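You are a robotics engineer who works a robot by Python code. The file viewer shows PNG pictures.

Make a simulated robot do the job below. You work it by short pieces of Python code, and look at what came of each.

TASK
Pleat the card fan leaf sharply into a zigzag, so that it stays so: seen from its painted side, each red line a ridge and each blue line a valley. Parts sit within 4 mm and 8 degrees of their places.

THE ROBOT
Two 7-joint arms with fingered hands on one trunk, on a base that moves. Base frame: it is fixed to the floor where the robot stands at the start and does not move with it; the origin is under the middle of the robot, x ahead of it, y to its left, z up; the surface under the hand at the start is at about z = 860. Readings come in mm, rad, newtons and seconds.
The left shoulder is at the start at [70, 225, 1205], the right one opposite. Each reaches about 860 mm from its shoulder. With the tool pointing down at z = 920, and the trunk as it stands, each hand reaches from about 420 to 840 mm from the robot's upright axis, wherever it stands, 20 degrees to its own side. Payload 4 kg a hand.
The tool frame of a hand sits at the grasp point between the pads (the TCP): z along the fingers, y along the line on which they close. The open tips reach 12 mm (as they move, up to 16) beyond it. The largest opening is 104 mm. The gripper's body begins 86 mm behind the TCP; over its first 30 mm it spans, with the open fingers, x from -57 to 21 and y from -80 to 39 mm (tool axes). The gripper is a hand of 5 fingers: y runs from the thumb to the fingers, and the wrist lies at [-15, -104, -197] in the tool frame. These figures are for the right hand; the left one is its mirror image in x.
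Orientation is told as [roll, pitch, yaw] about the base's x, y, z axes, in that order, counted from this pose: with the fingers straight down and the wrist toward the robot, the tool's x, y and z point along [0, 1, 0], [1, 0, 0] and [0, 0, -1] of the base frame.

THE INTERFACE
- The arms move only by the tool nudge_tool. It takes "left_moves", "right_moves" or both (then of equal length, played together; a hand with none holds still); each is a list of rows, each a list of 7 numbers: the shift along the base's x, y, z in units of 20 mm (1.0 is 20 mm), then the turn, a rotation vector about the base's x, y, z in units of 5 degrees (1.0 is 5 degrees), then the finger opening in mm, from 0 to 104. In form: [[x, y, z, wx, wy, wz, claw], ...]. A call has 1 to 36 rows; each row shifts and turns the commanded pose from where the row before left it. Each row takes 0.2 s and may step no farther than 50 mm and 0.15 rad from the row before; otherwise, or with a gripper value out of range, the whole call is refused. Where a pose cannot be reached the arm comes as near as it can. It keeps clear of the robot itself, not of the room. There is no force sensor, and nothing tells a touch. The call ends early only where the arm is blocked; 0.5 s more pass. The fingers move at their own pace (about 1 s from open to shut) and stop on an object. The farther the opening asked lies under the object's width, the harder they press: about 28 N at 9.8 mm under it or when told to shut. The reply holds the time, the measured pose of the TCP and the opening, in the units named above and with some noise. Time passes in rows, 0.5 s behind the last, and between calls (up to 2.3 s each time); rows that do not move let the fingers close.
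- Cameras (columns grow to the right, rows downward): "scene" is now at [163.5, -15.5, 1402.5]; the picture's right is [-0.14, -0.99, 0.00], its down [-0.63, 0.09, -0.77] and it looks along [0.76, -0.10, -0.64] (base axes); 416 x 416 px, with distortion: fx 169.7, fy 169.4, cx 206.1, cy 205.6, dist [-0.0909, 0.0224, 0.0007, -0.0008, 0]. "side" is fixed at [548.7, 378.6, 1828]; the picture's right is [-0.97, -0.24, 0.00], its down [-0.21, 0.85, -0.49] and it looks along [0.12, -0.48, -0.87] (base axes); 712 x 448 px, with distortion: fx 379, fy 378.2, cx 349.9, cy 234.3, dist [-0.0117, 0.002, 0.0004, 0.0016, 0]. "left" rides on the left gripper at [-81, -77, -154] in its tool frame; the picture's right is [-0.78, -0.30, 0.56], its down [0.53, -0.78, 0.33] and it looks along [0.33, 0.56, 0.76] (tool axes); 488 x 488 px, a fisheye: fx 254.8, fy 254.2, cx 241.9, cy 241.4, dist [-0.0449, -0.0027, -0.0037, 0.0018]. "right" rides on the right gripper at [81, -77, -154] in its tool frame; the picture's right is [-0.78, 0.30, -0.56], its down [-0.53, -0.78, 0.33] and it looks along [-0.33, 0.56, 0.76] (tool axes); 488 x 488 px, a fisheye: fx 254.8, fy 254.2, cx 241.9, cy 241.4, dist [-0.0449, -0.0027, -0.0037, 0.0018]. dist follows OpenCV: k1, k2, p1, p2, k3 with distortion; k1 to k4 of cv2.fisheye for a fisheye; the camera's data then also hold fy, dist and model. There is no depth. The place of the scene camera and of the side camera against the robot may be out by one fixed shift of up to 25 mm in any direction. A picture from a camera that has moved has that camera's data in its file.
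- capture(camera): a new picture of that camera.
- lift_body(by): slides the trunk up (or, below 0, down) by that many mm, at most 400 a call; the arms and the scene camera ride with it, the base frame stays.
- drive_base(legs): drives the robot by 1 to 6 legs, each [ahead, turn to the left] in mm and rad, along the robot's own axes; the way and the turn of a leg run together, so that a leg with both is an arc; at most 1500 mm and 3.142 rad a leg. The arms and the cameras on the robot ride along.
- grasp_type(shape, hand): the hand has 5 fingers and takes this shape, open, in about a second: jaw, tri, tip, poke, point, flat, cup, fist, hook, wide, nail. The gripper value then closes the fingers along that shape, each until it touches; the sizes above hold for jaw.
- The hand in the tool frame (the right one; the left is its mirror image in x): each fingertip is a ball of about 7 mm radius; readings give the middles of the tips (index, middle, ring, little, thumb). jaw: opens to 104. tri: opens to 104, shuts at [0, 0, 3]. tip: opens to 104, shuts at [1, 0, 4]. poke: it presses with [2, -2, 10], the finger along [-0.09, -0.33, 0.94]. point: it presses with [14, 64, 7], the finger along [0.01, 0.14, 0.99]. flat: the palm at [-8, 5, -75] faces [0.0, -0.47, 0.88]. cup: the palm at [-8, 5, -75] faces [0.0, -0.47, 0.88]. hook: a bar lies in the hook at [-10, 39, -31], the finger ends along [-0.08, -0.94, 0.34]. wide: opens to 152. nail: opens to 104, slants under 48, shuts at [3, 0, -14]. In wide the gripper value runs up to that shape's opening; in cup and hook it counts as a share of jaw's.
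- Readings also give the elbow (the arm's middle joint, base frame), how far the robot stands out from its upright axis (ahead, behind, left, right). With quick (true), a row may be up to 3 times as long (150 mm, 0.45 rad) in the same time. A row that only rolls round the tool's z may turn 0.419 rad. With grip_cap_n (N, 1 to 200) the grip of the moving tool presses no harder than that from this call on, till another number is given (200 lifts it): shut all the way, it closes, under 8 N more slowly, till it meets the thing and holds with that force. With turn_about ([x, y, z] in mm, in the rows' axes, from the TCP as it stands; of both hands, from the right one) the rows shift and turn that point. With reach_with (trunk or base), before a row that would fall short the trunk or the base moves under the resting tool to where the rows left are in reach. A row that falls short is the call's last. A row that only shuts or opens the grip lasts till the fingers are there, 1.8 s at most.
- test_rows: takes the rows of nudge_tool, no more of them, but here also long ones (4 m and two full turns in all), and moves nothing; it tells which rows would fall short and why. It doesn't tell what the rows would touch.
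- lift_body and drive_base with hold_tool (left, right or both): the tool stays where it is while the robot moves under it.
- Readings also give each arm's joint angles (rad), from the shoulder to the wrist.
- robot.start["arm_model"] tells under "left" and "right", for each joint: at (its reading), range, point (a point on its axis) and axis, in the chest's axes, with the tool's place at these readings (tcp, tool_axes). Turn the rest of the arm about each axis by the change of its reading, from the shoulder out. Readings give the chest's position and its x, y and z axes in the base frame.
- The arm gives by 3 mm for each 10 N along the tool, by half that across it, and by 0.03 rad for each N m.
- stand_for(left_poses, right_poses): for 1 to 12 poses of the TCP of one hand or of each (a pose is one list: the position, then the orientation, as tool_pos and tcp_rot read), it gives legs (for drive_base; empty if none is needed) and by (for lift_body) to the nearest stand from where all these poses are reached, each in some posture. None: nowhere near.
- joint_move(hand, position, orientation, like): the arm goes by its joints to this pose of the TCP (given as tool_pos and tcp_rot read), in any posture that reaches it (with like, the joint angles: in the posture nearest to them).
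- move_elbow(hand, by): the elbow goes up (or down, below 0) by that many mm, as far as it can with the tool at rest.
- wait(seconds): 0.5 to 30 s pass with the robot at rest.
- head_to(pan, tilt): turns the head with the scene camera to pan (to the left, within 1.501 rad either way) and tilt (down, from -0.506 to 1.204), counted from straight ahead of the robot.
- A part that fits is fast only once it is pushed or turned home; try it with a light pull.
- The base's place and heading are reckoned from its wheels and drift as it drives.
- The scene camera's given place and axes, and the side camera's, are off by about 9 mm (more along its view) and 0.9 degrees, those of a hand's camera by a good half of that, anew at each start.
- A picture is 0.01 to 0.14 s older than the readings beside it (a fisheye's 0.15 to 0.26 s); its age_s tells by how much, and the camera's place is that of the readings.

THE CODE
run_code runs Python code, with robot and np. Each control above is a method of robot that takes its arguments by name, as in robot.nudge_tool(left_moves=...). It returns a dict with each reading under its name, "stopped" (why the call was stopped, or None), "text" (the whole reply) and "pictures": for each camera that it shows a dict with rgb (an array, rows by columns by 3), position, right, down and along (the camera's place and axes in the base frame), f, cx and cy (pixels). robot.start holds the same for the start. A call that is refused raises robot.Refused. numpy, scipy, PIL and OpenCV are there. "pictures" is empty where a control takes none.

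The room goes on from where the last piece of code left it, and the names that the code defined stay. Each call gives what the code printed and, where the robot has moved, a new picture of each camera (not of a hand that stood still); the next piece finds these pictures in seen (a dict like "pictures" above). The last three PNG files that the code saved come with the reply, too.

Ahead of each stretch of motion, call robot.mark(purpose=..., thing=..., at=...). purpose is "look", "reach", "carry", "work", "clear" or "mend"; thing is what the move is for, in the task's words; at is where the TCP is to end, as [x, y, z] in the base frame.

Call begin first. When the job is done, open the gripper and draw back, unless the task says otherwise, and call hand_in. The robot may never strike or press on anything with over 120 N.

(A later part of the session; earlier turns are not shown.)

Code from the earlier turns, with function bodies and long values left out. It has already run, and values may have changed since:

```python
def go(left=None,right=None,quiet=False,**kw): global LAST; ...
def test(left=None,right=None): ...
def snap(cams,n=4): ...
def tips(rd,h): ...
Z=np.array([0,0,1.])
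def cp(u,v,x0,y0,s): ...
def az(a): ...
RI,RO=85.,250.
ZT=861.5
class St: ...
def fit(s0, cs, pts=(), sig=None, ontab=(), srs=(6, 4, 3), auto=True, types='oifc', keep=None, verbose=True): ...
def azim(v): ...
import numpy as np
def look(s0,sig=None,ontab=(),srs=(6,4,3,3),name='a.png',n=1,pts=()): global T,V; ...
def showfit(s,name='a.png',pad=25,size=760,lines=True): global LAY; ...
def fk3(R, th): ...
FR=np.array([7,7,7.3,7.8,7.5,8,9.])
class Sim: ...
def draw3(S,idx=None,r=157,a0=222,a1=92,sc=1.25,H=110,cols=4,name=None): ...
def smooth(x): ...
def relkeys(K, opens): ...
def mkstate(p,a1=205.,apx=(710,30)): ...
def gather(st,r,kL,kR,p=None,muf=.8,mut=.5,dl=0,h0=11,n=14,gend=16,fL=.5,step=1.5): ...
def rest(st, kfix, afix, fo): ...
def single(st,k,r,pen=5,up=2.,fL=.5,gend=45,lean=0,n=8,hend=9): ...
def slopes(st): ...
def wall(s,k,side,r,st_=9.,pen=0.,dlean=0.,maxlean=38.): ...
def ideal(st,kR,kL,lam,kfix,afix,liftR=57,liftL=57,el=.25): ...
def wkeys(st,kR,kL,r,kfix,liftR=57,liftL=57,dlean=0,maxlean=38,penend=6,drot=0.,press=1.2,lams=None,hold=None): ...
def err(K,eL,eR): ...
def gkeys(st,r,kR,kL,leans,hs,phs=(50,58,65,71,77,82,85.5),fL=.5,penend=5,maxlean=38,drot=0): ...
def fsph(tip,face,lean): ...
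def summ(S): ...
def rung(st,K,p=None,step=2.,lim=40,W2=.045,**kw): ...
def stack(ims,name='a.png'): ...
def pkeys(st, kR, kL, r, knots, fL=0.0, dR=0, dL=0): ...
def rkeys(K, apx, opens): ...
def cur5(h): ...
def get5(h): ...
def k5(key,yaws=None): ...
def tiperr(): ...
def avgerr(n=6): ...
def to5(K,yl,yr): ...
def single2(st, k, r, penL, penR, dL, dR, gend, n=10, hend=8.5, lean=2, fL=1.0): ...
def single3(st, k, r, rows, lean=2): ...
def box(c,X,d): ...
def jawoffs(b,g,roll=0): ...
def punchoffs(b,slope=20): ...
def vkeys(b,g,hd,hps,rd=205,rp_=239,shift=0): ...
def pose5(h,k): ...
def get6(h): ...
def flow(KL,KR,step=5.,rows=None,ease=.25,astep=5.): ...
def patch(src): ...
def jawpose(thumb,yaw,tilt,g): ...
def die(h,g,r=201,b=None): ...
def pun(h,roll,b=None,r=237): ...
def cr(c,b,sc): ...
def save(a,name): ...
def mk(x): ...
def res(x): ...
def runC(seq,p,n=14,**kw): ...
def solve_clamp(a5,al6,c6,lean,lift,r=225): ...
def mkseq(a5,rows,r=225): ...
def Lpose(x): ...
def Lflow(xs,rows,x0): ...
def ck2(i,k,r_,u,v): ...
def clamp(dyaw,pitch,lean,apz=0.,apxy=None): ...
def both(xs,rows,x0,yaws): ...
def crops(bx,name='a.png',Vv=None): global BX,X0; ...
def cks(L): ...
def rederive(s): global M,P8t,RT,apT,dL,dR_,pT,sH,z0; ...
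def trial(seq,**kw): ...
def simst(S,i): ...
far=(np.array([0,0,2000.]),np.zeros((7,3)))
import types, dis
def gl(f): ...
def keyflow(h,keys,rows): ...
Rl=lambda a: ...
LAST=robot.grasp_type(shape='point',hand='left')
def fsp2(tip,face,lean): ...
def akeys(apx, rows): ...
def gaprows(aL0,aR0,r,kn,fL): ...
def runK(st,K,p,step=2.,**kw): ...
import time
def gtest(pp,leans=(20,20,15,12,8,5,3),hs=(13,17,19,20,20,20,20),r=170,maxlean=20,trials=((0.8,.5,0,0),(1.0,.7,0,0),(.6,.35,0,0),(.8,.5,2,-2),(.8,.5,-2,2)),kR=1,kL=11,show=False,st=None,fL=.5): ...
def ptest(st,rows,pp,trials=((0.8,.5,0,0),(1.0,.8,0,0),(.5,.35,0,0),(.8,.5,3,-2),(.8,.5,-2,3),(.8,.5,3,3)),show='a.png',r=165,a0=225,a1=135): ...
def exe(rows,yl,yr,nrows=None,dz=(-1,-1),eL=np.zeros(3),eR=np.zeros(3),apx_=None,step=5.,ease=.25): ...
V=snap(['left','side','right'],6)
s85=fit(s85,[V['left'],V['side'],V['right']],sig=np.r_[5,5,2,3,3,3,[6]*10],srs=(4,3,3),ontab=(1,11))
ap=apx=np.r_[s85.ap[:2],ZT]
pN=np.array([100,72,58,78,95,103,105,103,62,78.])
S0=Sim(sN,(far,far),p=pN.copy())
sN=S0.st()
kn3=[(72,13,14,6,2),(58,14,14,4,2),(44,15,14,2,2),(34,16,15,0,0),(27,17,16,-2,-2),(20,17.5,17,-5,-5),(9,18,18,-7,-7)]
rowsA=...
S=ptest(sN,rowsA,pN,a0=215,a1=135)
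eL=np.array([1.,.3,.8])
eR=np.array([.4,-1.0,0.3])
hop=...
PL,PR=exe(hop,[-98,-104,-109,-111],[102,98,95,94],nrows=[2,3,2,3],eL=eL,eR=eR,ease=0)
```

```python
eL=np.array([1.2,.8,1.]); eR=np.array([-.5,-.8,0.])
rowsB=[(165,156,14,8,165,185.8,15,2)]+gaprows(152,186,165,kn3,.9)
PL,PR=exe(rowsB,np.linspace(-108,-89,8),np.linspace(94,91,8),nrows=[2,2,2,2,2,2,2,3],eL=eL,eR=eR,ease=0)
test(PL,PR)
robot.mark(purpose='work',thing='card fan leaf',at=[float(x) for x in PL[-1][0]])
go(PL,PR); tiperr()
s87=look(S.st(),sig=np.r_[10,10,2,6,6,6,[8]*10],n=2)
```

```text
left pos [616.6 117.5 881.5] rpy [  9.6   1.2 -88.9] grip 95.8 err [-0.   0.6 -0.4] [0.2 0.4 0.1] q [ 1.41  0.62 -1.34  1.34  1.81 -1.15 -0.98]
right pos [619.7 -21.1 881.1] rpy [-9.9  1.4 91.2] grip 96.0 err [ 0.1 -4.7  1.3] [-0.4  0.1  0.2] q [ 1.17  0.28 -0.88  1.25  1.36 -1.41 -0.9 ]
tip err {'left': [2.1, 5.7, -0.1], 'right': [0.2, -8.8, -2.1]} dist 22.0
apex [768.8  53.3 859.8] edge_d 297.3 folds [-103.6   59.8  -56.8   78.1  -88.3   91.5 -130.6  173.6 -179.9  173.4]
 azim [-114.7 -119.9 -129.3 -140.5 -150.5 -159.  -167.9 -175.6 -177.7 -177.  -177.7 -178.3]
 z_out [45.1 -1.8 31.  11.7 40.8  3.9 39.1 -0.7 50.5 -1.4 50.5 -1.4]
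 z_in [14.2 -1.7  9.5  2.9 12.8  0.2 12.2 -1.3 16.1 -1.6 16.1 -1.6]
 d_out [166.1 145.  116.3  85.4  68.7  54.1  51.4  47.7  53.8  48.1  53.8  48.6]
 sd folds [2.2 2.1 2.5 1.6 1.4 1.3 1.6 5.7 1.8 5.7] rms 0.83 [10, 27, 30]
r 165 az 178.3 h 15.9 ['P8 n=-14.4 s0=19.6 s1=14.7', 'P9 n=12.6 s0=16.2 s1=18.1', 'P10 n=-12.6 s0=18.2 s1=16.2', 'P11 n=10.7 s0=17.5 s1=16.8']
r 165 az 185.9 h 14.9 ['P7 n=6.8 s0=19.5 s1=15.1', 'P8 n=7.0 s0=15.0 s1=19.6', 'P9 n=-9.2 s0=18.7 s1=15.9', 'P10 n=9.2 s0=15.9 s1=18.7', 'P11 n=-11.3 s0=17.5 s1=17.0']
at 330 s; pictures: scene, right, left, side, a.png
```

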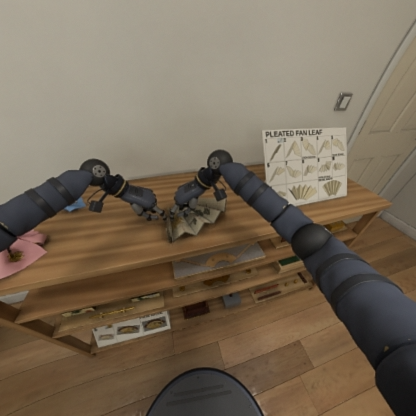

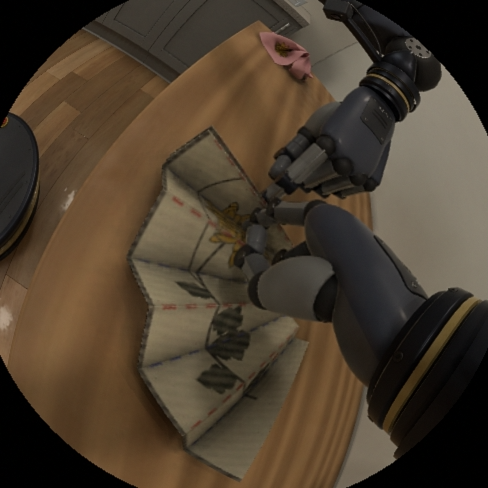

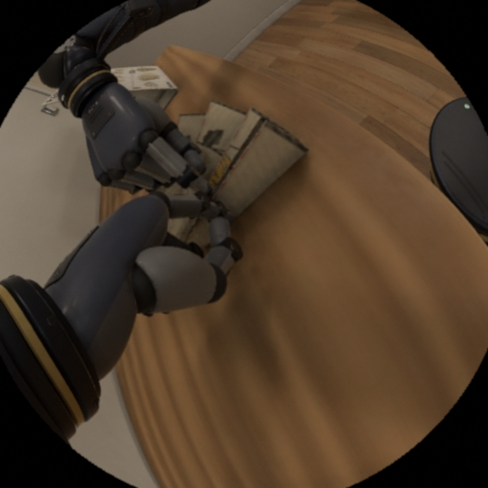

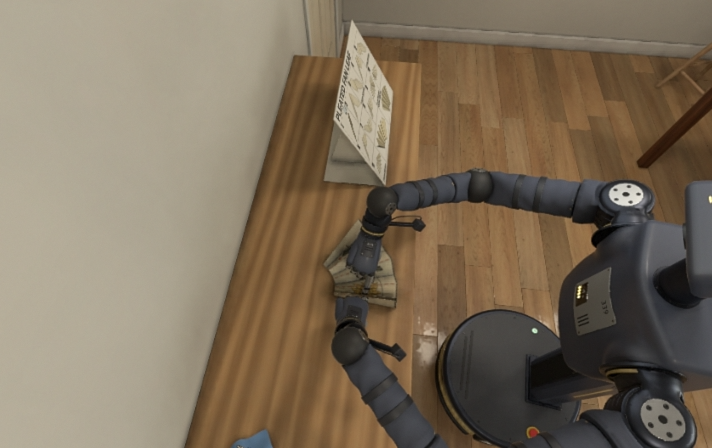

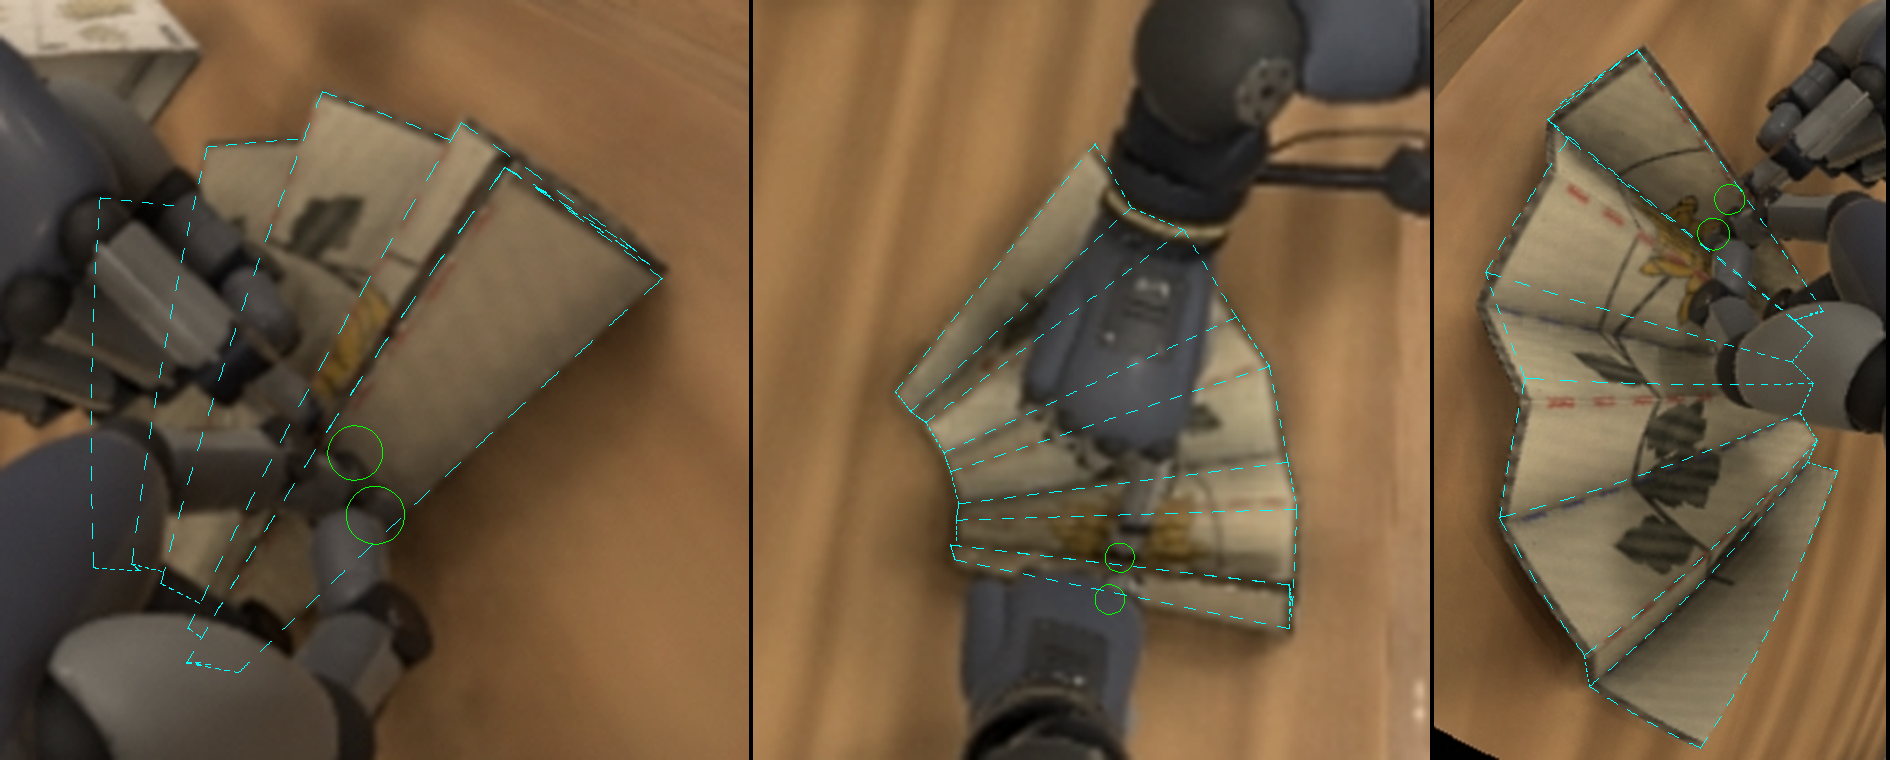

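```python
am=robot.start['arm_model']['right']
print(am.keys() if isinstance(am,dict) else type(am))
try: print([np.round(j['range'],2).tolist() for j in am['joints']])
except Exception as e: print(str(am)[:600])
def tq(rowsT,yl,yr,nrows):
    PL,PR=exe(rowsT,yl,yr,nrows=nrows,ease=0); r_=test(PL,PR); return r_
for aL,aR,yl,yr in [(151,239,-119,149),(151,239,-119,135),(140,228,-130,138),(140,228,-120,128)]:
    print(aL,aR,yl,yr); print(str(tq([(170,aL+10,45,10,170,aR-25,50,10),(170,aL,14,20,170,aR,14,20)],[yl+10,yl],[yr-25,yr],[8,8]))[:400])
```

```text
dict_keys(['at', 'range', 'point', 'axis', 'slides', 'tcp', 'tool_axes'])
{'at': [1.82719, 0.84073, -1.40918, 2.05757, 1.28212, -1.57411, 1.19538], 'range': [[-1.15192, 2.96706], [-0.40143, 2.56563], [-2.56563, 2.56563], [0.03491, 2.51327], [-2.86234, 2.86234], [-2.00713, 2.00713], [-3.00197, 3.00197]], 'point': [[69.8, -155.1, 0.1], [69.8, -225.1, 0.1], [133.7, -298.8, 16.8], [296.1, -457.8, 62.8], [342.6, -372.5, 91.1], [403.9, -176.4, 138.2], [437.0, -176.4, 94.3]], 'axis': [[0.0, -1.0, -0.0001], [0.2538, 0.0001, -0.9673], [0.6451, -0.7451, 0.1692], [-0.3664, -0.1074, 0.9242], [0.2909, 0.9303, 0.2234], [0.7429, -0.3667, 0.56], [0.6019, 0.0, -0.7986]], 'slides': [
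151 239 -119 149
right hand would fall short: row 13, 14, 15, 16 (row 13: the arm is stretched; short by 8.0 mm and 0.035 rad; no clear posture reaches the last pose from here; it does with the base 100.0 mm ahead and 0.0 to the left; it does with the tool turned by [-0.227, -0.471, -0.087] rad about the base axes; with reach_with the robot looks for a place from which the rows are in reach)
left fingertips at the
151 239 -119 135
right hand would fall short: row 15, 16 (row 15: the arm is stretched; short by 6.0 mm and 0.035 rad; no clear posture reaches the last pose from here; it does with the base 100.0 mm ahead and 0.0 to the left; it does with the tool turned by [-0.332, -0.401, -0.087] rad about the base axes; with reach_with the robot looks for a place from which the rows are in reach)
left fingertips at the last po
140 228 -130 138
every row is in reach
left fingertips at the last pose, as now bent (base frame): [[643.0, 165.0, 877.0], [671.0, 179.0, 963.0], [681.0, 170.0, 971.0], [688.0, 160.0, 976.0], [644.0, 181.0, 914.0]]
right fingertips at the last pose, as now bent (base frame): [[659.0, -77.0, 877.0], [689.0, -88.0, 961.0], [697.0, -76.0, 970.0], [703.0, -66.0, 976.0], [661.0, -92.0, 913.0]]
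140 228 -120 128
every row is in reach
left fingertips at the last pose, as now bent (base frame): [[642.0, 165.0, 877.0], [668.0, 184.0, 963.0], [679.0, 177.0, 971.0], [687.0, 169.0, 976.0], [640.0, 182.0, 914.0]]
right fingertips at the last pose, as now bent (base frame): [[659.0, -78.0, 877.0], [686.0, -93.0, 961.0], [697.0, -83.0, 970.0], [704.0, -74.0, 976.0], [658.0, -93.0, 913.0]]
at 330 s; pictures: scene, side
```

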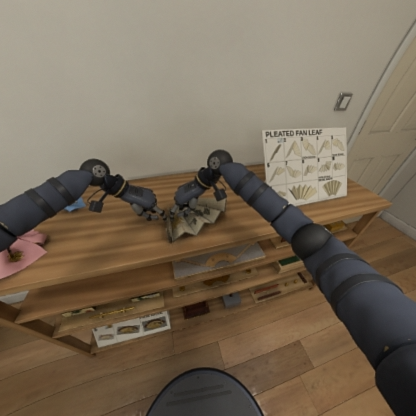

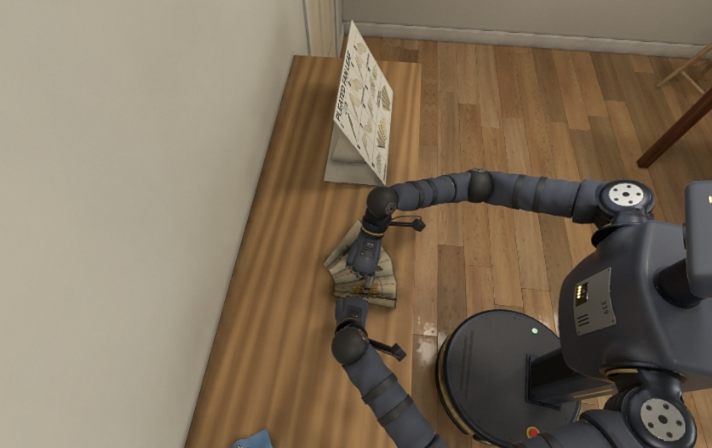

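```python
last=np.array(rowsB[-1]); rot=lambda x,a:tuple(np.array(x)+np.array([0,a,0,0,0,a,0,0]))
PL,PR=exe([rot(last,-7),rot(last,-14)],[-96,-103],[84,77],nrows=[6,6],eL=eL,eR=eR,ease=.25)
test(PL,PR)
robot.mark(purpose='work',thing='card fan leaf',at=[float(x) for x in PL[-1][0]])
go(PL,PR); tiperr()
aR_=last[5]-14+2.6; 
rel=[(165,aR_-np.degrees(g/165),hl,l,165,aR_+da,hr,lr) for g,hl,l,da,hr,lr in [(24,18,-3,-.4,18,-4),(50,17,4,0,19,0),(76,16,10,.3,21,2),(102,16,16,.5,26,2)]]
PL,PR=exe(rel,[-106,-112,-118,-122],[78,80,82,84],nrows=[3,3,3,3],eL=eL,eR=eR,ease=0)
robot.mark(purpose='clear',thing='card fan leaf',at=[float(x) for x in PL[-1][0]])
go(PL,PR); tiperr()
g0=rest(St(ap,s87.R,s87.fo,s87.kref),7,aR_,np.array([-100,66,-66,78,-92,95,-103,104,-104,104.]))
s88=look(g0,sig=np.r_[10,10,2,4,4,8,[10]*10],n=2,srs=(10,8,6,4,3))
```

```text
left pos [636.9 155.7 882.9] rpy [   9.9    1.4 -102.7] grip 95.8 err [0.3 3.8 1. ] [ 0.4 -0.   0.3] q [ 1.4   0.56 -1.28  1.07  1.92 -1.38 -1.4 ]
right pos [606.2  15.8 881.7] rpy [-10.1   1.5  77.2] grip 96.0 err [-0.7 -6.3  1.9] [-0.5 -0.   0.2] q [ 1.14  0.25 -0.92  1.39  1.16 -1.34 -0.51]
tip err {'left': [3.6, 6.6, 1.4], 'right': [-1.3, -5.9, -0.7]} dist 20.4
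left pos [691.3 208.4 905.1] rpy [  10.    23.8 -121.8] grip 0.1 err [-0.4  0.1  0.9] [-0.2  0.1  0.2] q [ 1.58  0.35 -1.44  0.72  1.73 -1.58 -1.84]
right pos [611.9  12.4 900. ] rpy [-9.8 10.  83.9] grip 0.0 err [-1.5 -2.6  2.4] [ 0.1  0.2 -0.1] q [ 1.26  0.17 -0.96  1.24  1.22 -1.48 -0.64]
tip err {'left': [0.9, 0.8, 1.8], 'right': [-1.5, -1.1, -0.2]} dist 102.7
apex [764.7  79.5 860.3] edge_d 296.7 folds [-102.    65.6  -63.2   85.6  -97.4   86.8 -101.5  103.5  -91.5  108.7]
 azim [-120.1 -125.7 -135.  -145.8 -155.6 -163.1 -171.5  179.5  173.4  164.8  156.4  151.1]
 z_out [43.6 -2.4 30.9  7.3 37.6 -2.9 34.8  0.2 45.   8.3 45.5 -1.2]
 z_in [14.  -1.6  9.7  1.7 12.  -1.8 11.  -0.8 14.5  2.  14.7 -1.2]
 d_out [146.4 125.1  99.7  73.4  60.3  49.9  49.3  49.2  58.6  66.4  86.7  95.8]
 sd folds [2.  2.5 2.7 1.2 1.6 1.1 1.6 1.4 2.2 7.1] rms 0.68 [10, 46, 44]
r 145 az 142.6 h 15.8 []
r 162 az 181.5 h 24.8 ['P7 n=15.1 s0=12.9 s1=20.8']
at 336 s; pictures: scene, right, left, side, a.png
```

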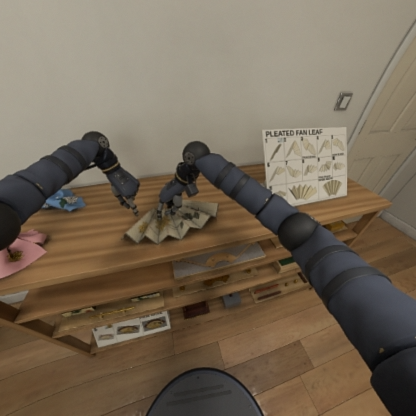

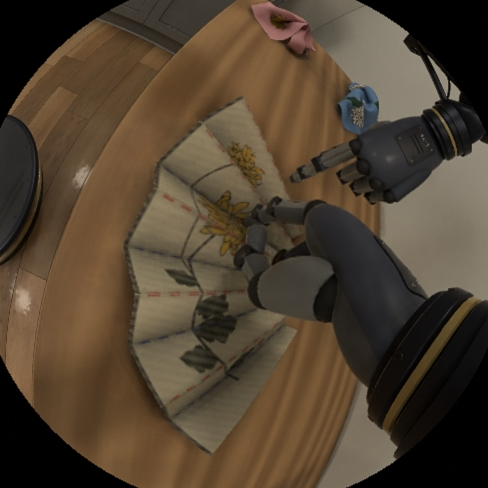

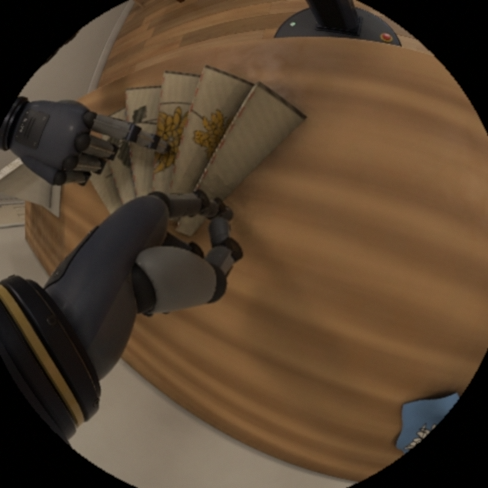

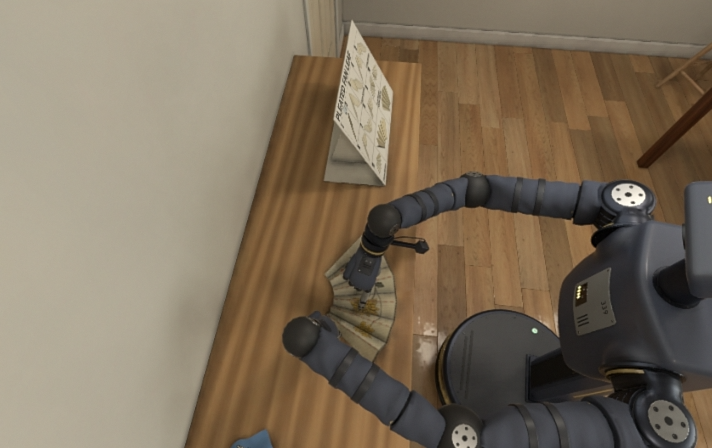

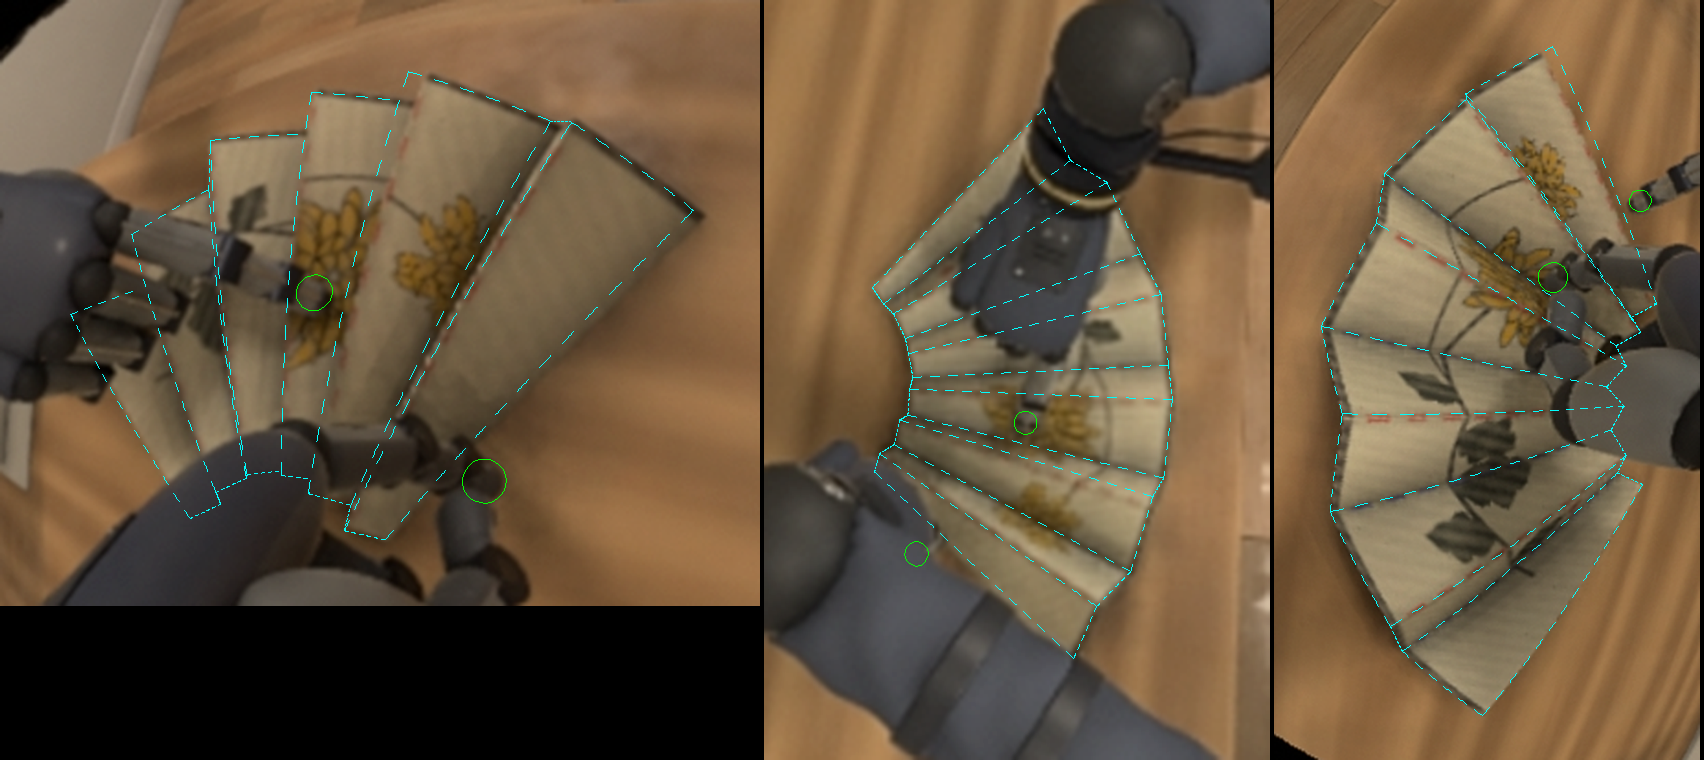

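```python
V=snap(['left','side','right','scene'],6); T=[tips(LAST,'left')[0],tips(LAST,'right')[0]]
crops([('left',(75,50,320,250),2.9),('side',(318,228,405,368),5.2),('right',(115,85,305,465),2.4)])
save(cr(V['scene'],(115,190,230,255),12),'b.png')
```

```text
X0 [np.int64(0), np.int64(714), np.int64(1170)]
at 336 s; pictures: a.png, b.png
```

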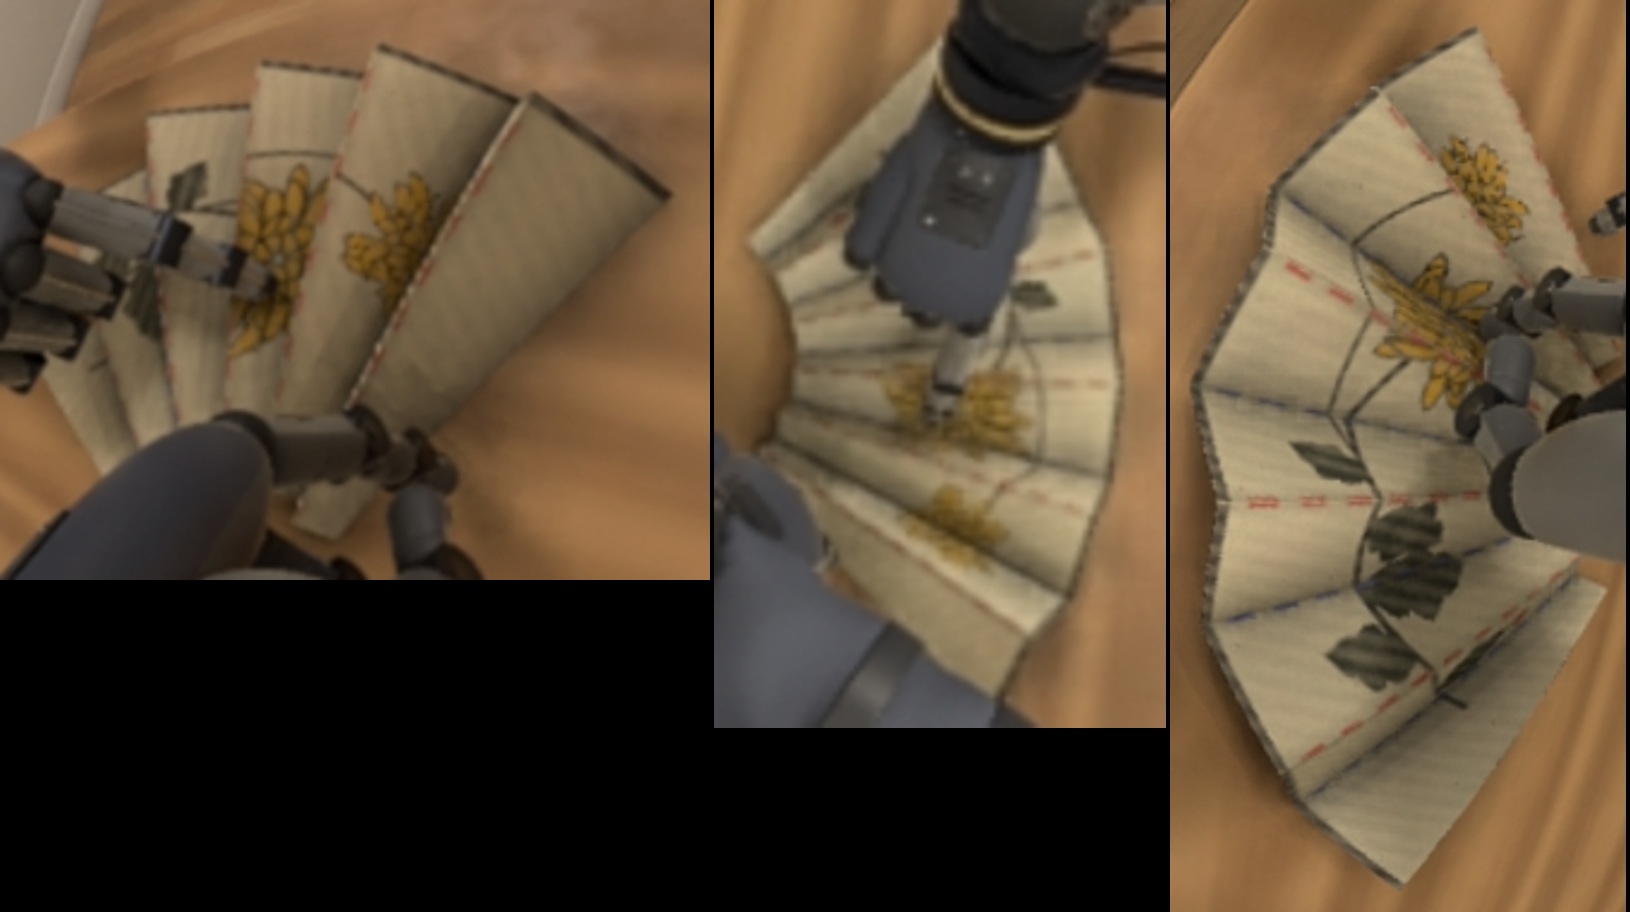

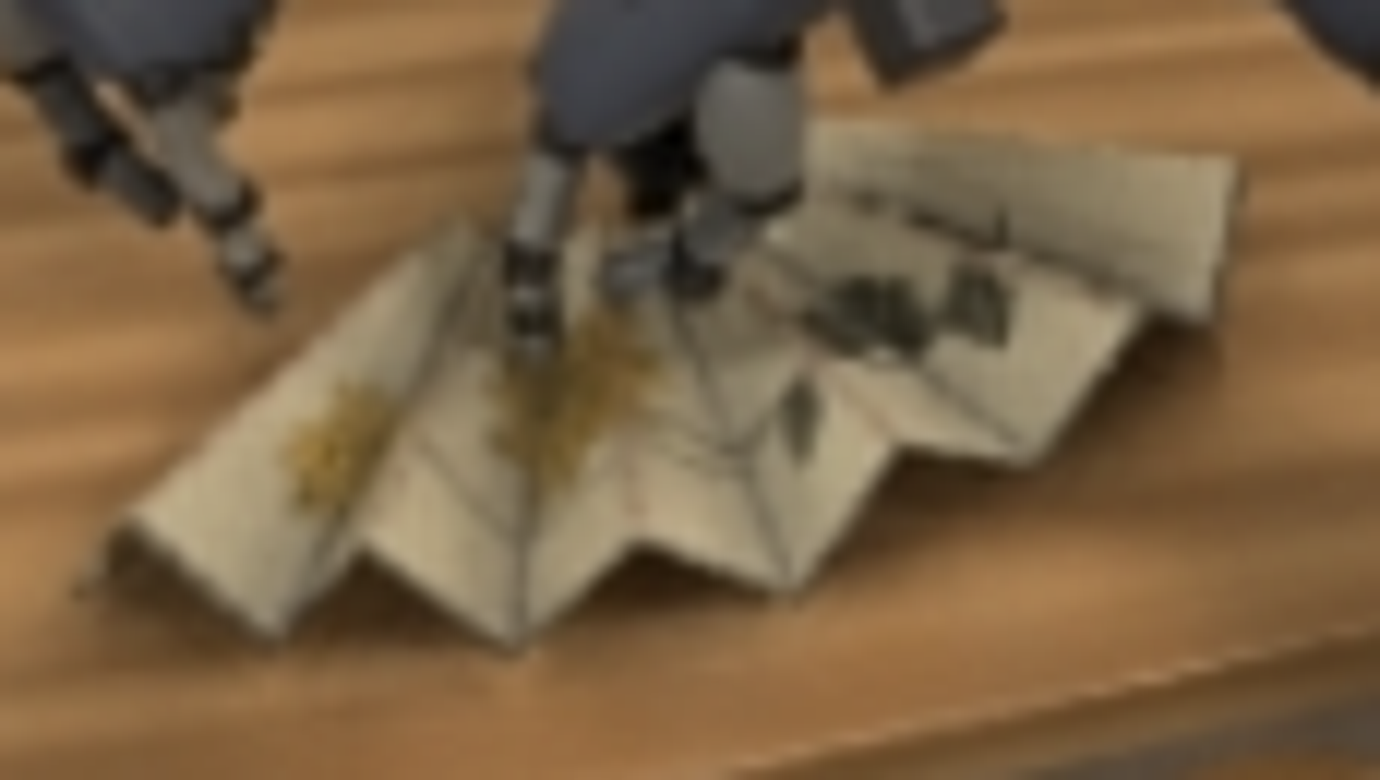

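```python
pts=cks([(4,RO,147,113),(6,RO,260,61),(8,RO,379,43),(10,RO,533,90),(11,RO,673,193),(11,RI,336,539),(10,RI,291,523),
(0,RI,747,240),(4,RO,1108,250),(5,RO,1118,338),(6,RO,1124,386),(7,RO,1114,478),(9,RO,1071,597),(10,RO,1030,637),
(10,RO,1477,27),(8,RO,1375,86),(7,RO,1270,187),(6,RO,1263,250),(5,RO,1191,383),(4,RO,1215,502),(3,RO,1201,625),(2,RO,1281,774),(1,RO,1296,803),(0,RO,1401,889),(0,RI,1607,591),(1,RI,1578,573)])
pts+=[(3,k,RO,cp(u,v,115,190,12)) for k,u,v in [(11,72,598),(10,128,515),(9,275,645),(8,362,540),(7,518,660),(6,638,540),(5,793,600),(4,897,447),(3,1035,468),(2,1148,310),(1,1217,325),(0,1243,160)]]
s88=fit(s88,[V['left'],V['side'],V['right'],V['scene']],pts=pts,sig=np.r_[10,10,5,10,10,10,[15]*10],auto=False); s88.V=V
showfit(s88,size=480)
pN=np.array([100,70,57,80,95,90,102,103,100,103.])
sN=St(np.r_[s88.ap[:2],ZT+.5],s88.R,s88.fo,s88.kref); ap=apx=np.r_[s88.ap[:2],ZT]
S0=Sim(sN,(far,far),p=pN.copy(),mut=.35)
for i in range(20): S0.step((far,far),1)
sN=S0.st(); print(np.round(sN.fo), np.round(sN.M()[0][2]-ZT+250*sN.M()[1][:,2]))
TR=((0.8,.5,0,0),(1.0,.3,0,0),(.6,.35,0,0),(.8,.3,2,-2),(.8,.3,-2,2),(.8,.3,2,2),(.8,.3,-2,-2))
print('\n'.join(gtest(pN,st=sN,trials=TR)))
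```

```text
apex [764.4  80.2 860.7] edge_d 296.5 folds [ -97.    69.4  -66.6   84.5  -94.6   87.8  -97.7  104.  -102.9  104. ]
 azim [-119.2 -125.9 -135.  -145.5 -155.2 -163.1 -171.6  179.7  172.6  165.   157.5  150.3]
 z_out [40.5 -2.8 31.2  5.4 36.3 -3.2 33.9 -2.  40.1 -0.4 40.4 -1.3]
 z_in [13.3 -1.4 10.1  1.3 11.8 -1.6 11.  -1.2 13.1 -0.6 13.2 -1. ]
 d_out [148.9 124.4  99.4  73.6  60.3  49.8  48.9  48.9  58.3  65.8  83.3  97.8]
 sd folds [2.6 2.  1.9 0.8 0.8 0.8 0.8 0.9 0.8 1.2] rms 0.59 [0, 0, 0, 0]
 pt res [0.8 0.4 0.3 0.1 0.4 0.2 0.4 0.3 0.3 0.1 0.5 0.6 0.7 1.  0.9 0.5 0.4 0.9 0.2 0.7 0.5 0.4 0.7 0.5 0.6 0.7 0.2 0.4 0.3 0.4 0.4 0.3 0.4 0.5 0.5 0.5 0.1 0.4]
r 145 az 142.8 h 15.8 []
r 162 az 181.7 h 24.8 ['P7 n=15.2 s0=11.4 s1=22.3']
[ -99.   68.  -60.   79.  -94.   91.  -99.  103. -101.  102.] [44. -0. 35. 11. 39. -0. 37. -0. 42.  1. 41. -0.]
set 100 104 104 102 104 104 104 104 104 104 up 18 Fmax 5
set 100 104 104 104 104 104 104 104 104 104 up 18 Fmax 5
set 100 94 104 104 104 104 104 104 104 104 up 14 Fmax 5
set 100 104 104 104 104 104 104 104 104 104 up 18 Fmax 5
set 100 95 104 104 104 104 104 104 104 104 up 17 Fmax 6
set 100 95 104 104 104 104 104 104 104 104 up 17 Fmax 6
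set 100 98 104 104 104 104 104 104 104 104 up 18 Fmax 6
at 336 s; pictures: a.png
```

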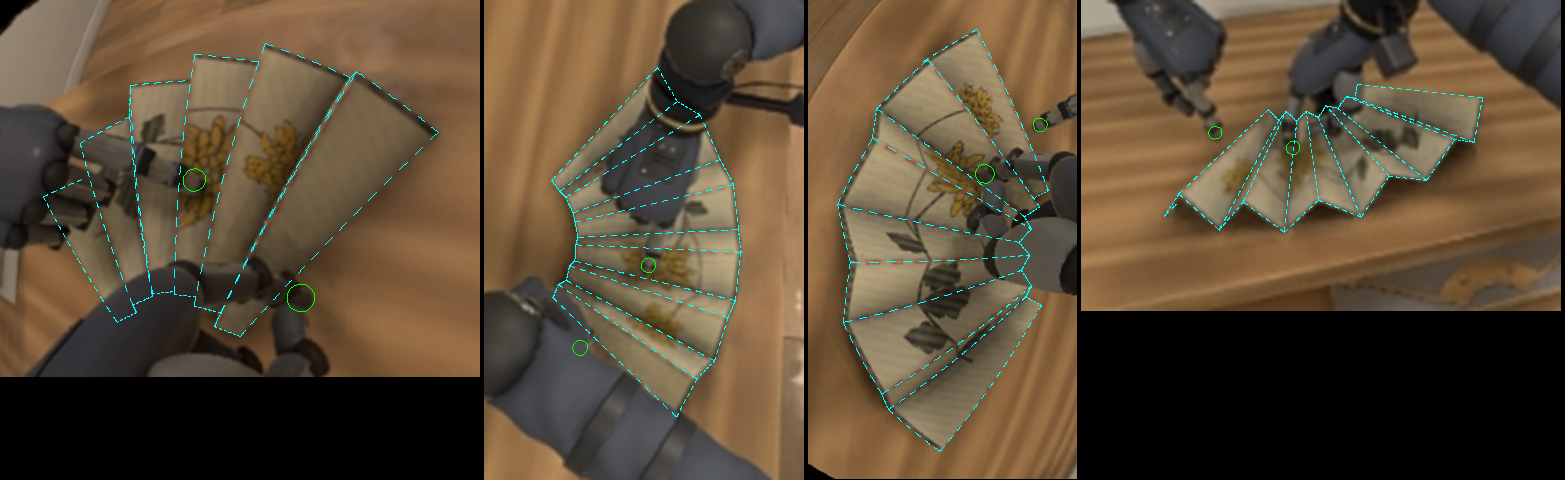

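```python
K=gkeys(sN,170,1,11,[20,20,15,12,8,5,3],[13,17,19,20,20,20,20],maxlean=20,fL=.46,penend=6.5)
def torows_(K,apx):
    out=[]
    for l,r_ in K:
        row=[]
        for (p_,o) in (l,r_):
            d_=p_-apx; row+=[np.linalg.norm(d_[:2]),azim(d_)%360,d_[2],np.degrees(np.arccos(o[-1][2]/np.linalg.norm(o[-1])))]
        out.append(tuple(row))
    return out
rowsG=torows_(K,apx)
for x in rowsG: print(np.round(x,1), round(np.radians(x[5]-x[1])*170,1))
S=ptest(sN,rowsG,pN,trials=((.8,.35,0,0),(1.,.3,2,-2),(.6,.3,-2,2)),r=170,a0=250,a1=135)
```

```text
[170.  150.4  23.   20.  170.  233.8  23.   20. ] 247.5
[170.  150.4  13.   20.  170.  233.8  13.   20. ] 247.5
[170.  154.1  13.   20.  170.  230.3  13.   20. ] 225.9
[170.  160.6  17.   20.  170.  222.8  17.   20. ] 184.5
[170.  166.1  19.   15.  170.  216.2  19.   15. ] 148.8
[170.  170.9  20.   12.  170.  210.5  20.   12. ] 117.6
[170.  175.7  20.    8.  170.  204.7  20.    8. ] 85.9
[170.  179.9  20.    5.  170.  199.7  20.    5. ] 58.8
[170.  182.8  20.    3.  170.  196.2  20.    3. ] 39.6
[170. 185.  20.   3. 170. 194.  20.   3.] 26.6
set 100 70 57 80 60 90 66 103 89 103 up 126 Fmax 1 ap [-23. -97.  -6.]
set 100 70 57 80 62 90 66 103 89 103 up 126 Fmax 2 ap [ -3. -10.  -0.]
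set 100 70 57 80 95 90 104 104 100 103 up 10 Fmax 6 ap [-42. -27.  -1.]
at 336 s; pictures: a.png
```

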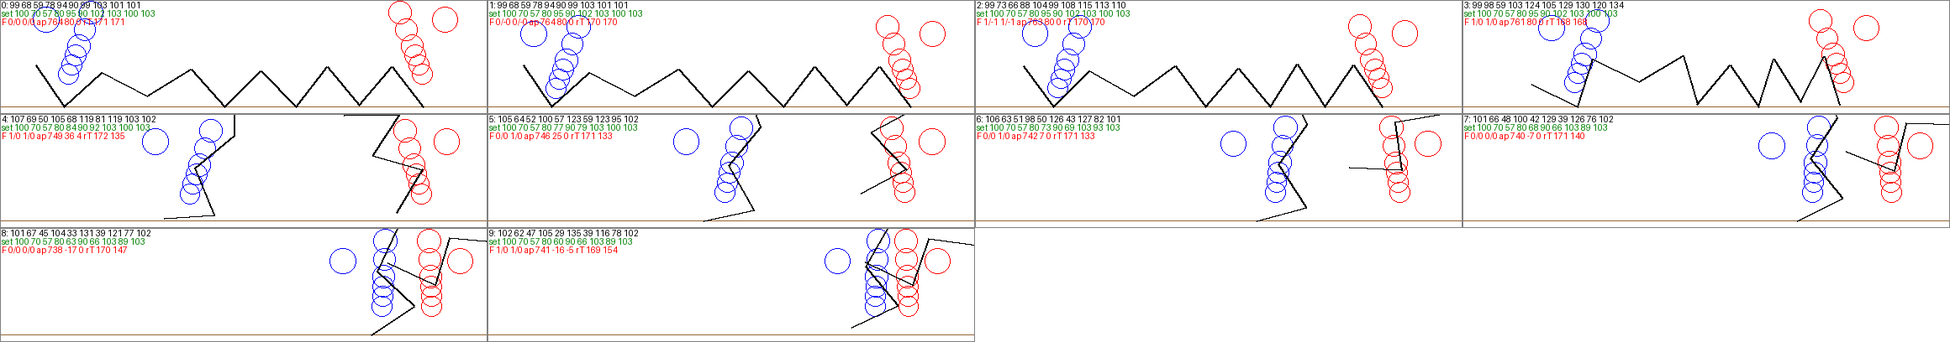

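```python
FR0=FR.copy()
MODELS={'smooth':(np.r_[0:49:4.],np.r_[np.linspace(7,8,13)]),'bumpy':(np.array([0,5,10,15,20,25,30,35,40,45.]),np.array([7,7,7.5,8.5,7.6,7.5,7.6,8.5,9,8.5])),'gappy':(np.array([0,7,14,21,33,46.]),FR0[:6])}
def setmodel(n):
    global FR,FSx
    FSx,r_=MODELS[n]; FR=np.r_[r_,7.5]
def fsp2(tip,face,lean):
    f_=az(face); tl=np.radians(lean); up=Z*np.cos(tl)+f_*np.sin(tl); tt=np.radians(lean+8)
    th=-f_*(32*np.cos(tt)-26.3*np.sin(tt))+Z*(26.3*np.cos(tt)+32*np.sin(tt))
    return (np.array(tip,float),np.vstack([FSx[:,None]*up,th]))
def runK(st,K,p,step=2.,lim=45,**kw):
    S=Sim(st,K[0],p=p.copy(),**kw)
    for i,k_ in enumerate(K):
        S.run([k_],step); a,R,th=S.rec[-1][:3]
        if i>2 and (a[2]+fk3(R,th)[0][1::2,2]*200).max()>lim: break
    return S
def mtest(st,rows,pp,trials=(('smooth',.8,.35,0,0),('bumpy',.8,.35,0,0),('gappy',.8,.35,0,0),('smooth',1.,.3,2,-2),('smooth',.6,.3,-2,2)),show='a.png',r=170,a0=250,a1=135):
    for m,muf,mut,dl,dr in trials:
        setmodel(m); K=akeys(np.r_[st.ap[:2],ZT],rows)
        S=runK(st,err(K,Z*dl,Z*dr),pp,muf=muf,mut=mut); print(m,summ(S),'ap',np.round(S.a-np.r_[st.ap[:2],0],0))
        if show: draw3(S,r=r,a0=a0,a1=a1,sc=1.4,H=80,name=show); show=None; S0=S
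    return S0
t_=time.time()
S=mtest(sN,rowsG,pN); print(time.time()-t_)
```

```text
smooth set 100 70 57 80 84 90 92 103 100 103 up 97 Fmax 1 ap [-15. -43.   5.]
bumpy set 100 70 57 80 84 90 92 103 100 103 up 97 Fmax 1 ap [-15. -43.   5.]
gappy set 100 70 57 80 84 90 92 103 100 103 up 97 Fmax 1 ap [-15. -43.   5.]
smooth set 100 70 57 80 83 90 90 103 100 103 up 102 Fmax 2 ap [-4. -1. -0.]
smooth set 100 70 57 80 95 90 104 104 100 103 up 10 Fmax 6 ap [-42. -27.  -1.]
20.780014753341675
at 336 s; pictures: a.png
```

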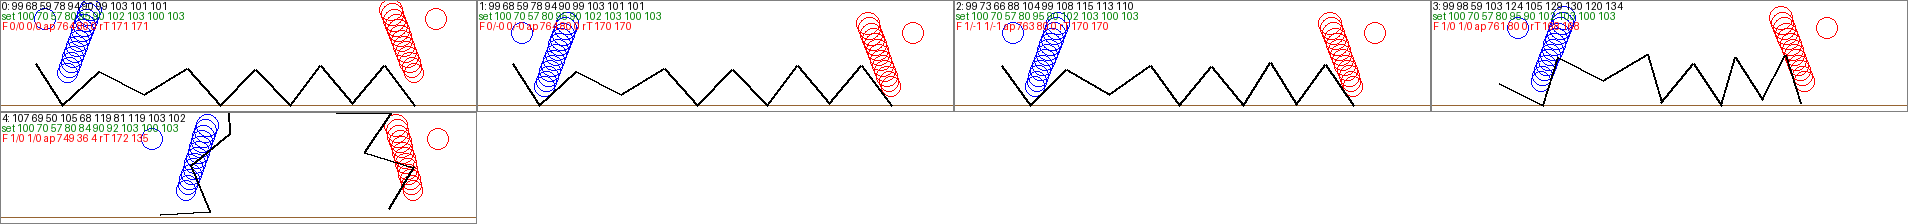

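```python
print([ (k,sorted(g for g in gl(m) if g in('FR','FRS','FS'))) for c in (Sim,SimF) for k,m in c.__dict__.items() if isinstance(m,types.FunctionType)])
FRS0=FRS.copy()
def setmodel(n):
    global FR,FRS,FSx
    FSx,r_=MODELS[n]; FR=np.r_[r_,7.5]; FRS=FR.copy()
def runK(st,K,p,step=2.,lim=45,**kw):
    S=SimF(st,K[0],p=p.copy(),**kw)
    for i,k_ in enumerate(K):
        S.run([k_],step); a,R,th=S.rec[-1][:3]
        if i>2 and (a[2]+fk3(R,th)[0][1::2,2]*200).max()>lim: break
    return S
t_=time.time()
S=mtest(sN,rowsG,pN); print(time.time()-t_)
```

```text
[('__init__', []), ('st', []), ('geo', ['FRS', 'FS']), ('crease', []), ('step', []), ('run', []), ('__init__', []), ('st', []), ('geo', []), ('crease', []), ('step', []), ('run', [])]
Traceback (most recent call last):
  File "code238", line 13, in <module>
    S=mtest(sN,rowsG,pN); print(time.time()-t_)
  File "code237", line 19, in mtest
    S=runK(st,err(K,Z*dl,Z*dr),pp,muf=muf,mut=mut); print(m,summ(S),'ap',np.round(S.a-np.r_[st.ap[:2],0],0))
  File "code238", line 9, in runK
    S.run([k_],step); a,R,th=S.rec[-1][:3]
    ~~~~~^^^^^^^^^^^
ValueError: could not broadcast input array from shape (3,3) into shape (3,0)
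at 336 s; pictures: none, as the robot has not moved
```

```python
FR=FR0.copy(); FRS=FRS0.copy()
PROF={'cone':FRS0.copy(),'thin':np.full(7,7.),'fat':np.array([7,7.4,8.4,8,8,9,9.]),'waist':np.array([7,7,8,7.2,7.2,8.5,8.5])}
def setmodel(n):
    global FRS
    FRS=PROF[n].copy()
fsp2=fsph
def runK(st,K,p,step=2.,lim=45,**kw):
    S=Sim(st,K[0],p=p.copy(),**kw)
    for i,k_ in enumerate(K):
        S.run([k_],step); a,R,th=S.rec[-1][:3]
        if i>2 and (a[2]+fk3(R,th)[0][1::2,2]*200).max()>lim: break
    return S
TRM=(('cone',.8,.35,0,0),('thin',.8,.35,0,0),('fat',.8,.35,0,0),('waist',.8,.35,0,0),('thin',1.,.3,2,-2),('thin',.5,.3,-2,2),('fat',.5,.2,2,2),('thin',1.2,.5,-2,-2))
S=mtest(sN,rowsG,pN,trials=TRM)
print('weaker c3, stronger c4'); _=mtest(sN,rowsG,np.array([100,72,50,84,93,90,100,104,100,104.]),trials=TRM[:4],show='b.png')
```

```text
cone set 100 70 57 100 75 90 102 103 100 100 up 99 Fmax 2 ap [ -9. -22.   5.]
thin set 100 70 57 94 67 90 100 103 100 103 up 106 Fmax 2 ap [-9. -9. -0.]
fat set 100 99 104 104 104 104 104 104 104 104 up 17 Fmax 8 ap [ -5. -15.   6.]
waist set 100 104 104 104 104 104 104 104 104 104 up 19 Fmax 7 ap [ -5. -11.  10.]
thin set 100 104 104 104 104 104 104 104 104 104 up 18 Fmax 7 ap [-5. -8.  8.]
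thin set 100 70 57 80 104 90 104 103 104 103 up 10 Fmax 11 ap [-37. -21.  -1.]
fat set 100 70 57 80 96 104 104 104 104 103 up 11 Fmax 10 ap [-46. -25.  -1.]
thin set 100 104 104 104 104 104 104 104 104 104 up 18 Fmax 7 ap [-4. -9.  5.]
weaker c3, stronger c4
cone set 100 72 50 84 75 90 100 104 100 96 up 95 Fmax 2 ap [ -9. -10.  -0.]
thin set 100 72 50 84 75 90 100 104 100 93 up 97 Fmax 2 ap [-8. -4. -0.]
fat set 100 72 50 84 78 90 100 104 100 104 up 85 Fmax 2 ap [-7. -8.  0.]
waist set 100 72 50 84 74 90 100 104 100 96 up 94 Fmax 2 ap [-9. -8. -0.]
at 336 s; pictures: a.png, b.png
```

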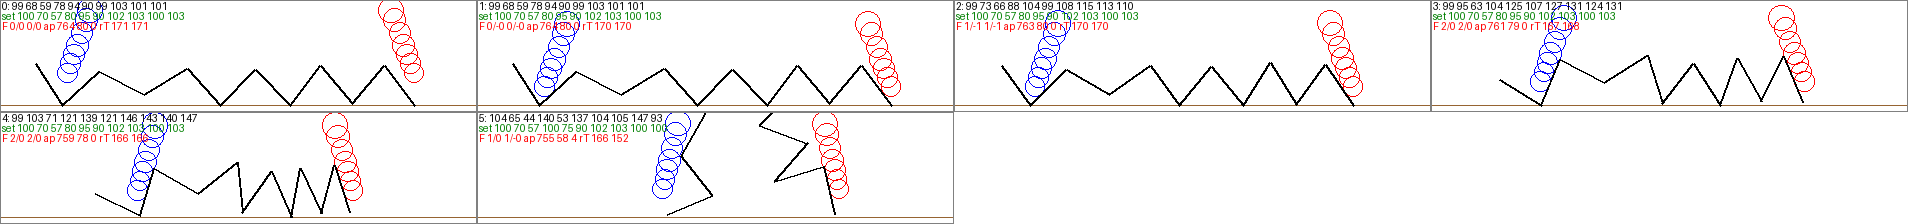

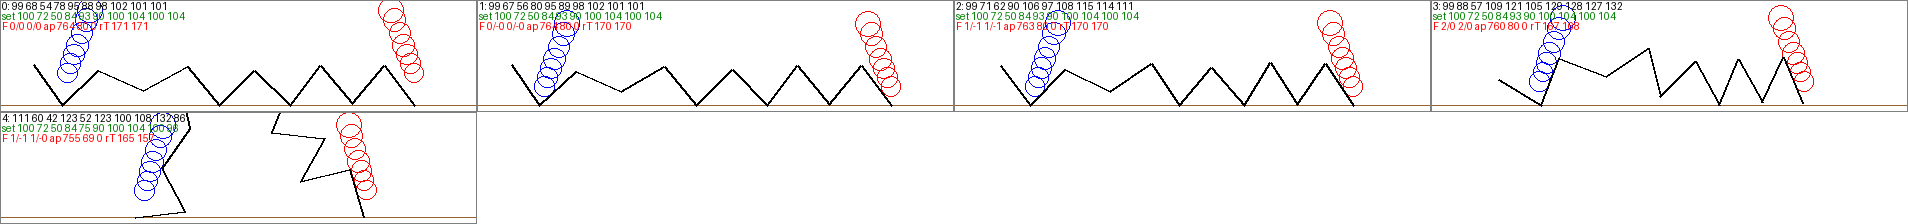

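```python
pW=np.array([100,72,50,84,93,90,100,104,100,104.])
for leans,hs,ml in [([20,20,15,12,8,5,3],[13,17,19,20,20,20,20],20),([15,15,12,10,6,3,0],[14,15,17,18,18,18,18],15)]:
    K=gkeys(sN,170,1,7,leans,hs,maxlean=ml,fL=.1,penend=6.5); rows6=torows_(K,apx)
    print(leans)
    S=mtest(sN,rows6,pN,trials=TRM,a1=145,show='a.png' if ml==20 else 'b.png'); _=mtest(sN,rows6,pW,trials=TRM[:3],show='c.png')
```

```text
[20, 20, 15, 12, 8, 5, 3]
cone set 100 104 104 104 104 104 102 89 100 103 up 15 Fmax 11 ap [ -3. -16.   0.]
thin set 100 104 104 104 104 104 102 89 100 103 up 16 Fmax 11 ap [ -3. -17.   0.]
fat set 100 104 104 102 104 104 102 91 100 103 up 14 Fmax 12 ap [ -3. -17.  -0.]
waist set 100 104 104 104 104 104 102 90 100 103 up 16 Fmax 11 ap [ -3. -17.   0.]
thin set 100 104 104 104 104 104 102 92 100 103 up 12 Fmax 13 ap [ -4. -37.   2.]
thin set 100 104 104 104 104 104 102 89 100 103 up 15 Fmax 10 ap [ -5. -17.  -0.]
fat set 100 104 104 104 104 94 102 94 100 103 up 14 Fmax 12 ap [-7. -8. -0.]
thin set 100 104 104 104 104 104 102 90 100 103 up 13 Fmax 14 ap [ -4. -42.   1.]
cone set 100 104 104 104 104 104 100 89 100 104 up 20 Fmax 13 ap [ -4. -34.   2.]
thin set 100 104 104 104 104 104 100 90 100 104 up 21 Fmax 13 ap [ -4. -36.   0.]
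fat set 100 104 104 104 104 104 100 90 100 104 up 18 Fmax 13 ap [ -3. -22.   4.]
[15, 15, 12, 10, 6, 3, 0]
cone set 100 104 104 104 104 104 102 88 100 103 up 11 Fmax 11 ap [ -3. -28.  -0.]
thin set 100 104 104 104 104 104 102 88 100 103 up 11 Fmax 11 ap [ -3. -27.  -0.]
fat set 100 104 104 104 104 104 102 88 100 103 up 11 Fmax 12 ap [ -3. -26.  -0.]
waist set 100 104 104 104 104 104 102 88 100 103 up 11 Fmax 11 ap [ -3. -27.  -0.]
thin set 100 104 104 104 104 104 102 89 100 103 up 9 Fmax 11 ap [ -2. -20.  -0.]
thin set 100 104 104 104 104 104 102 88 100 103 up 9 Fmax 10 ap [ -4. -16.  -0.]
fat set 100 104 104 104 104 104 102 91 100 103 up 9 Fmax 10 ap [ -3. -12.  -0.]
thin set 100 104 104 104 104 104 102 87 100 103 up 9 Fmax 12 ap [ -2. -23.  -0.]
cone set 100 104 104 104 104 104 100 87 100 104 up 12 Fmax 11 ap [ -2. -23.  -0.]
thin set 100 104 104 104 104 104 100 87 100 104 up 12 Fmax 11 ap [ -2. -23.  -0.]
fat set 100 104 104 104 104 104 100 87 100 104 up 12 Fmax 12 ap [ -2. -21.  -0.]
at 336 s; pictures: a.png, b.png, c.png
```

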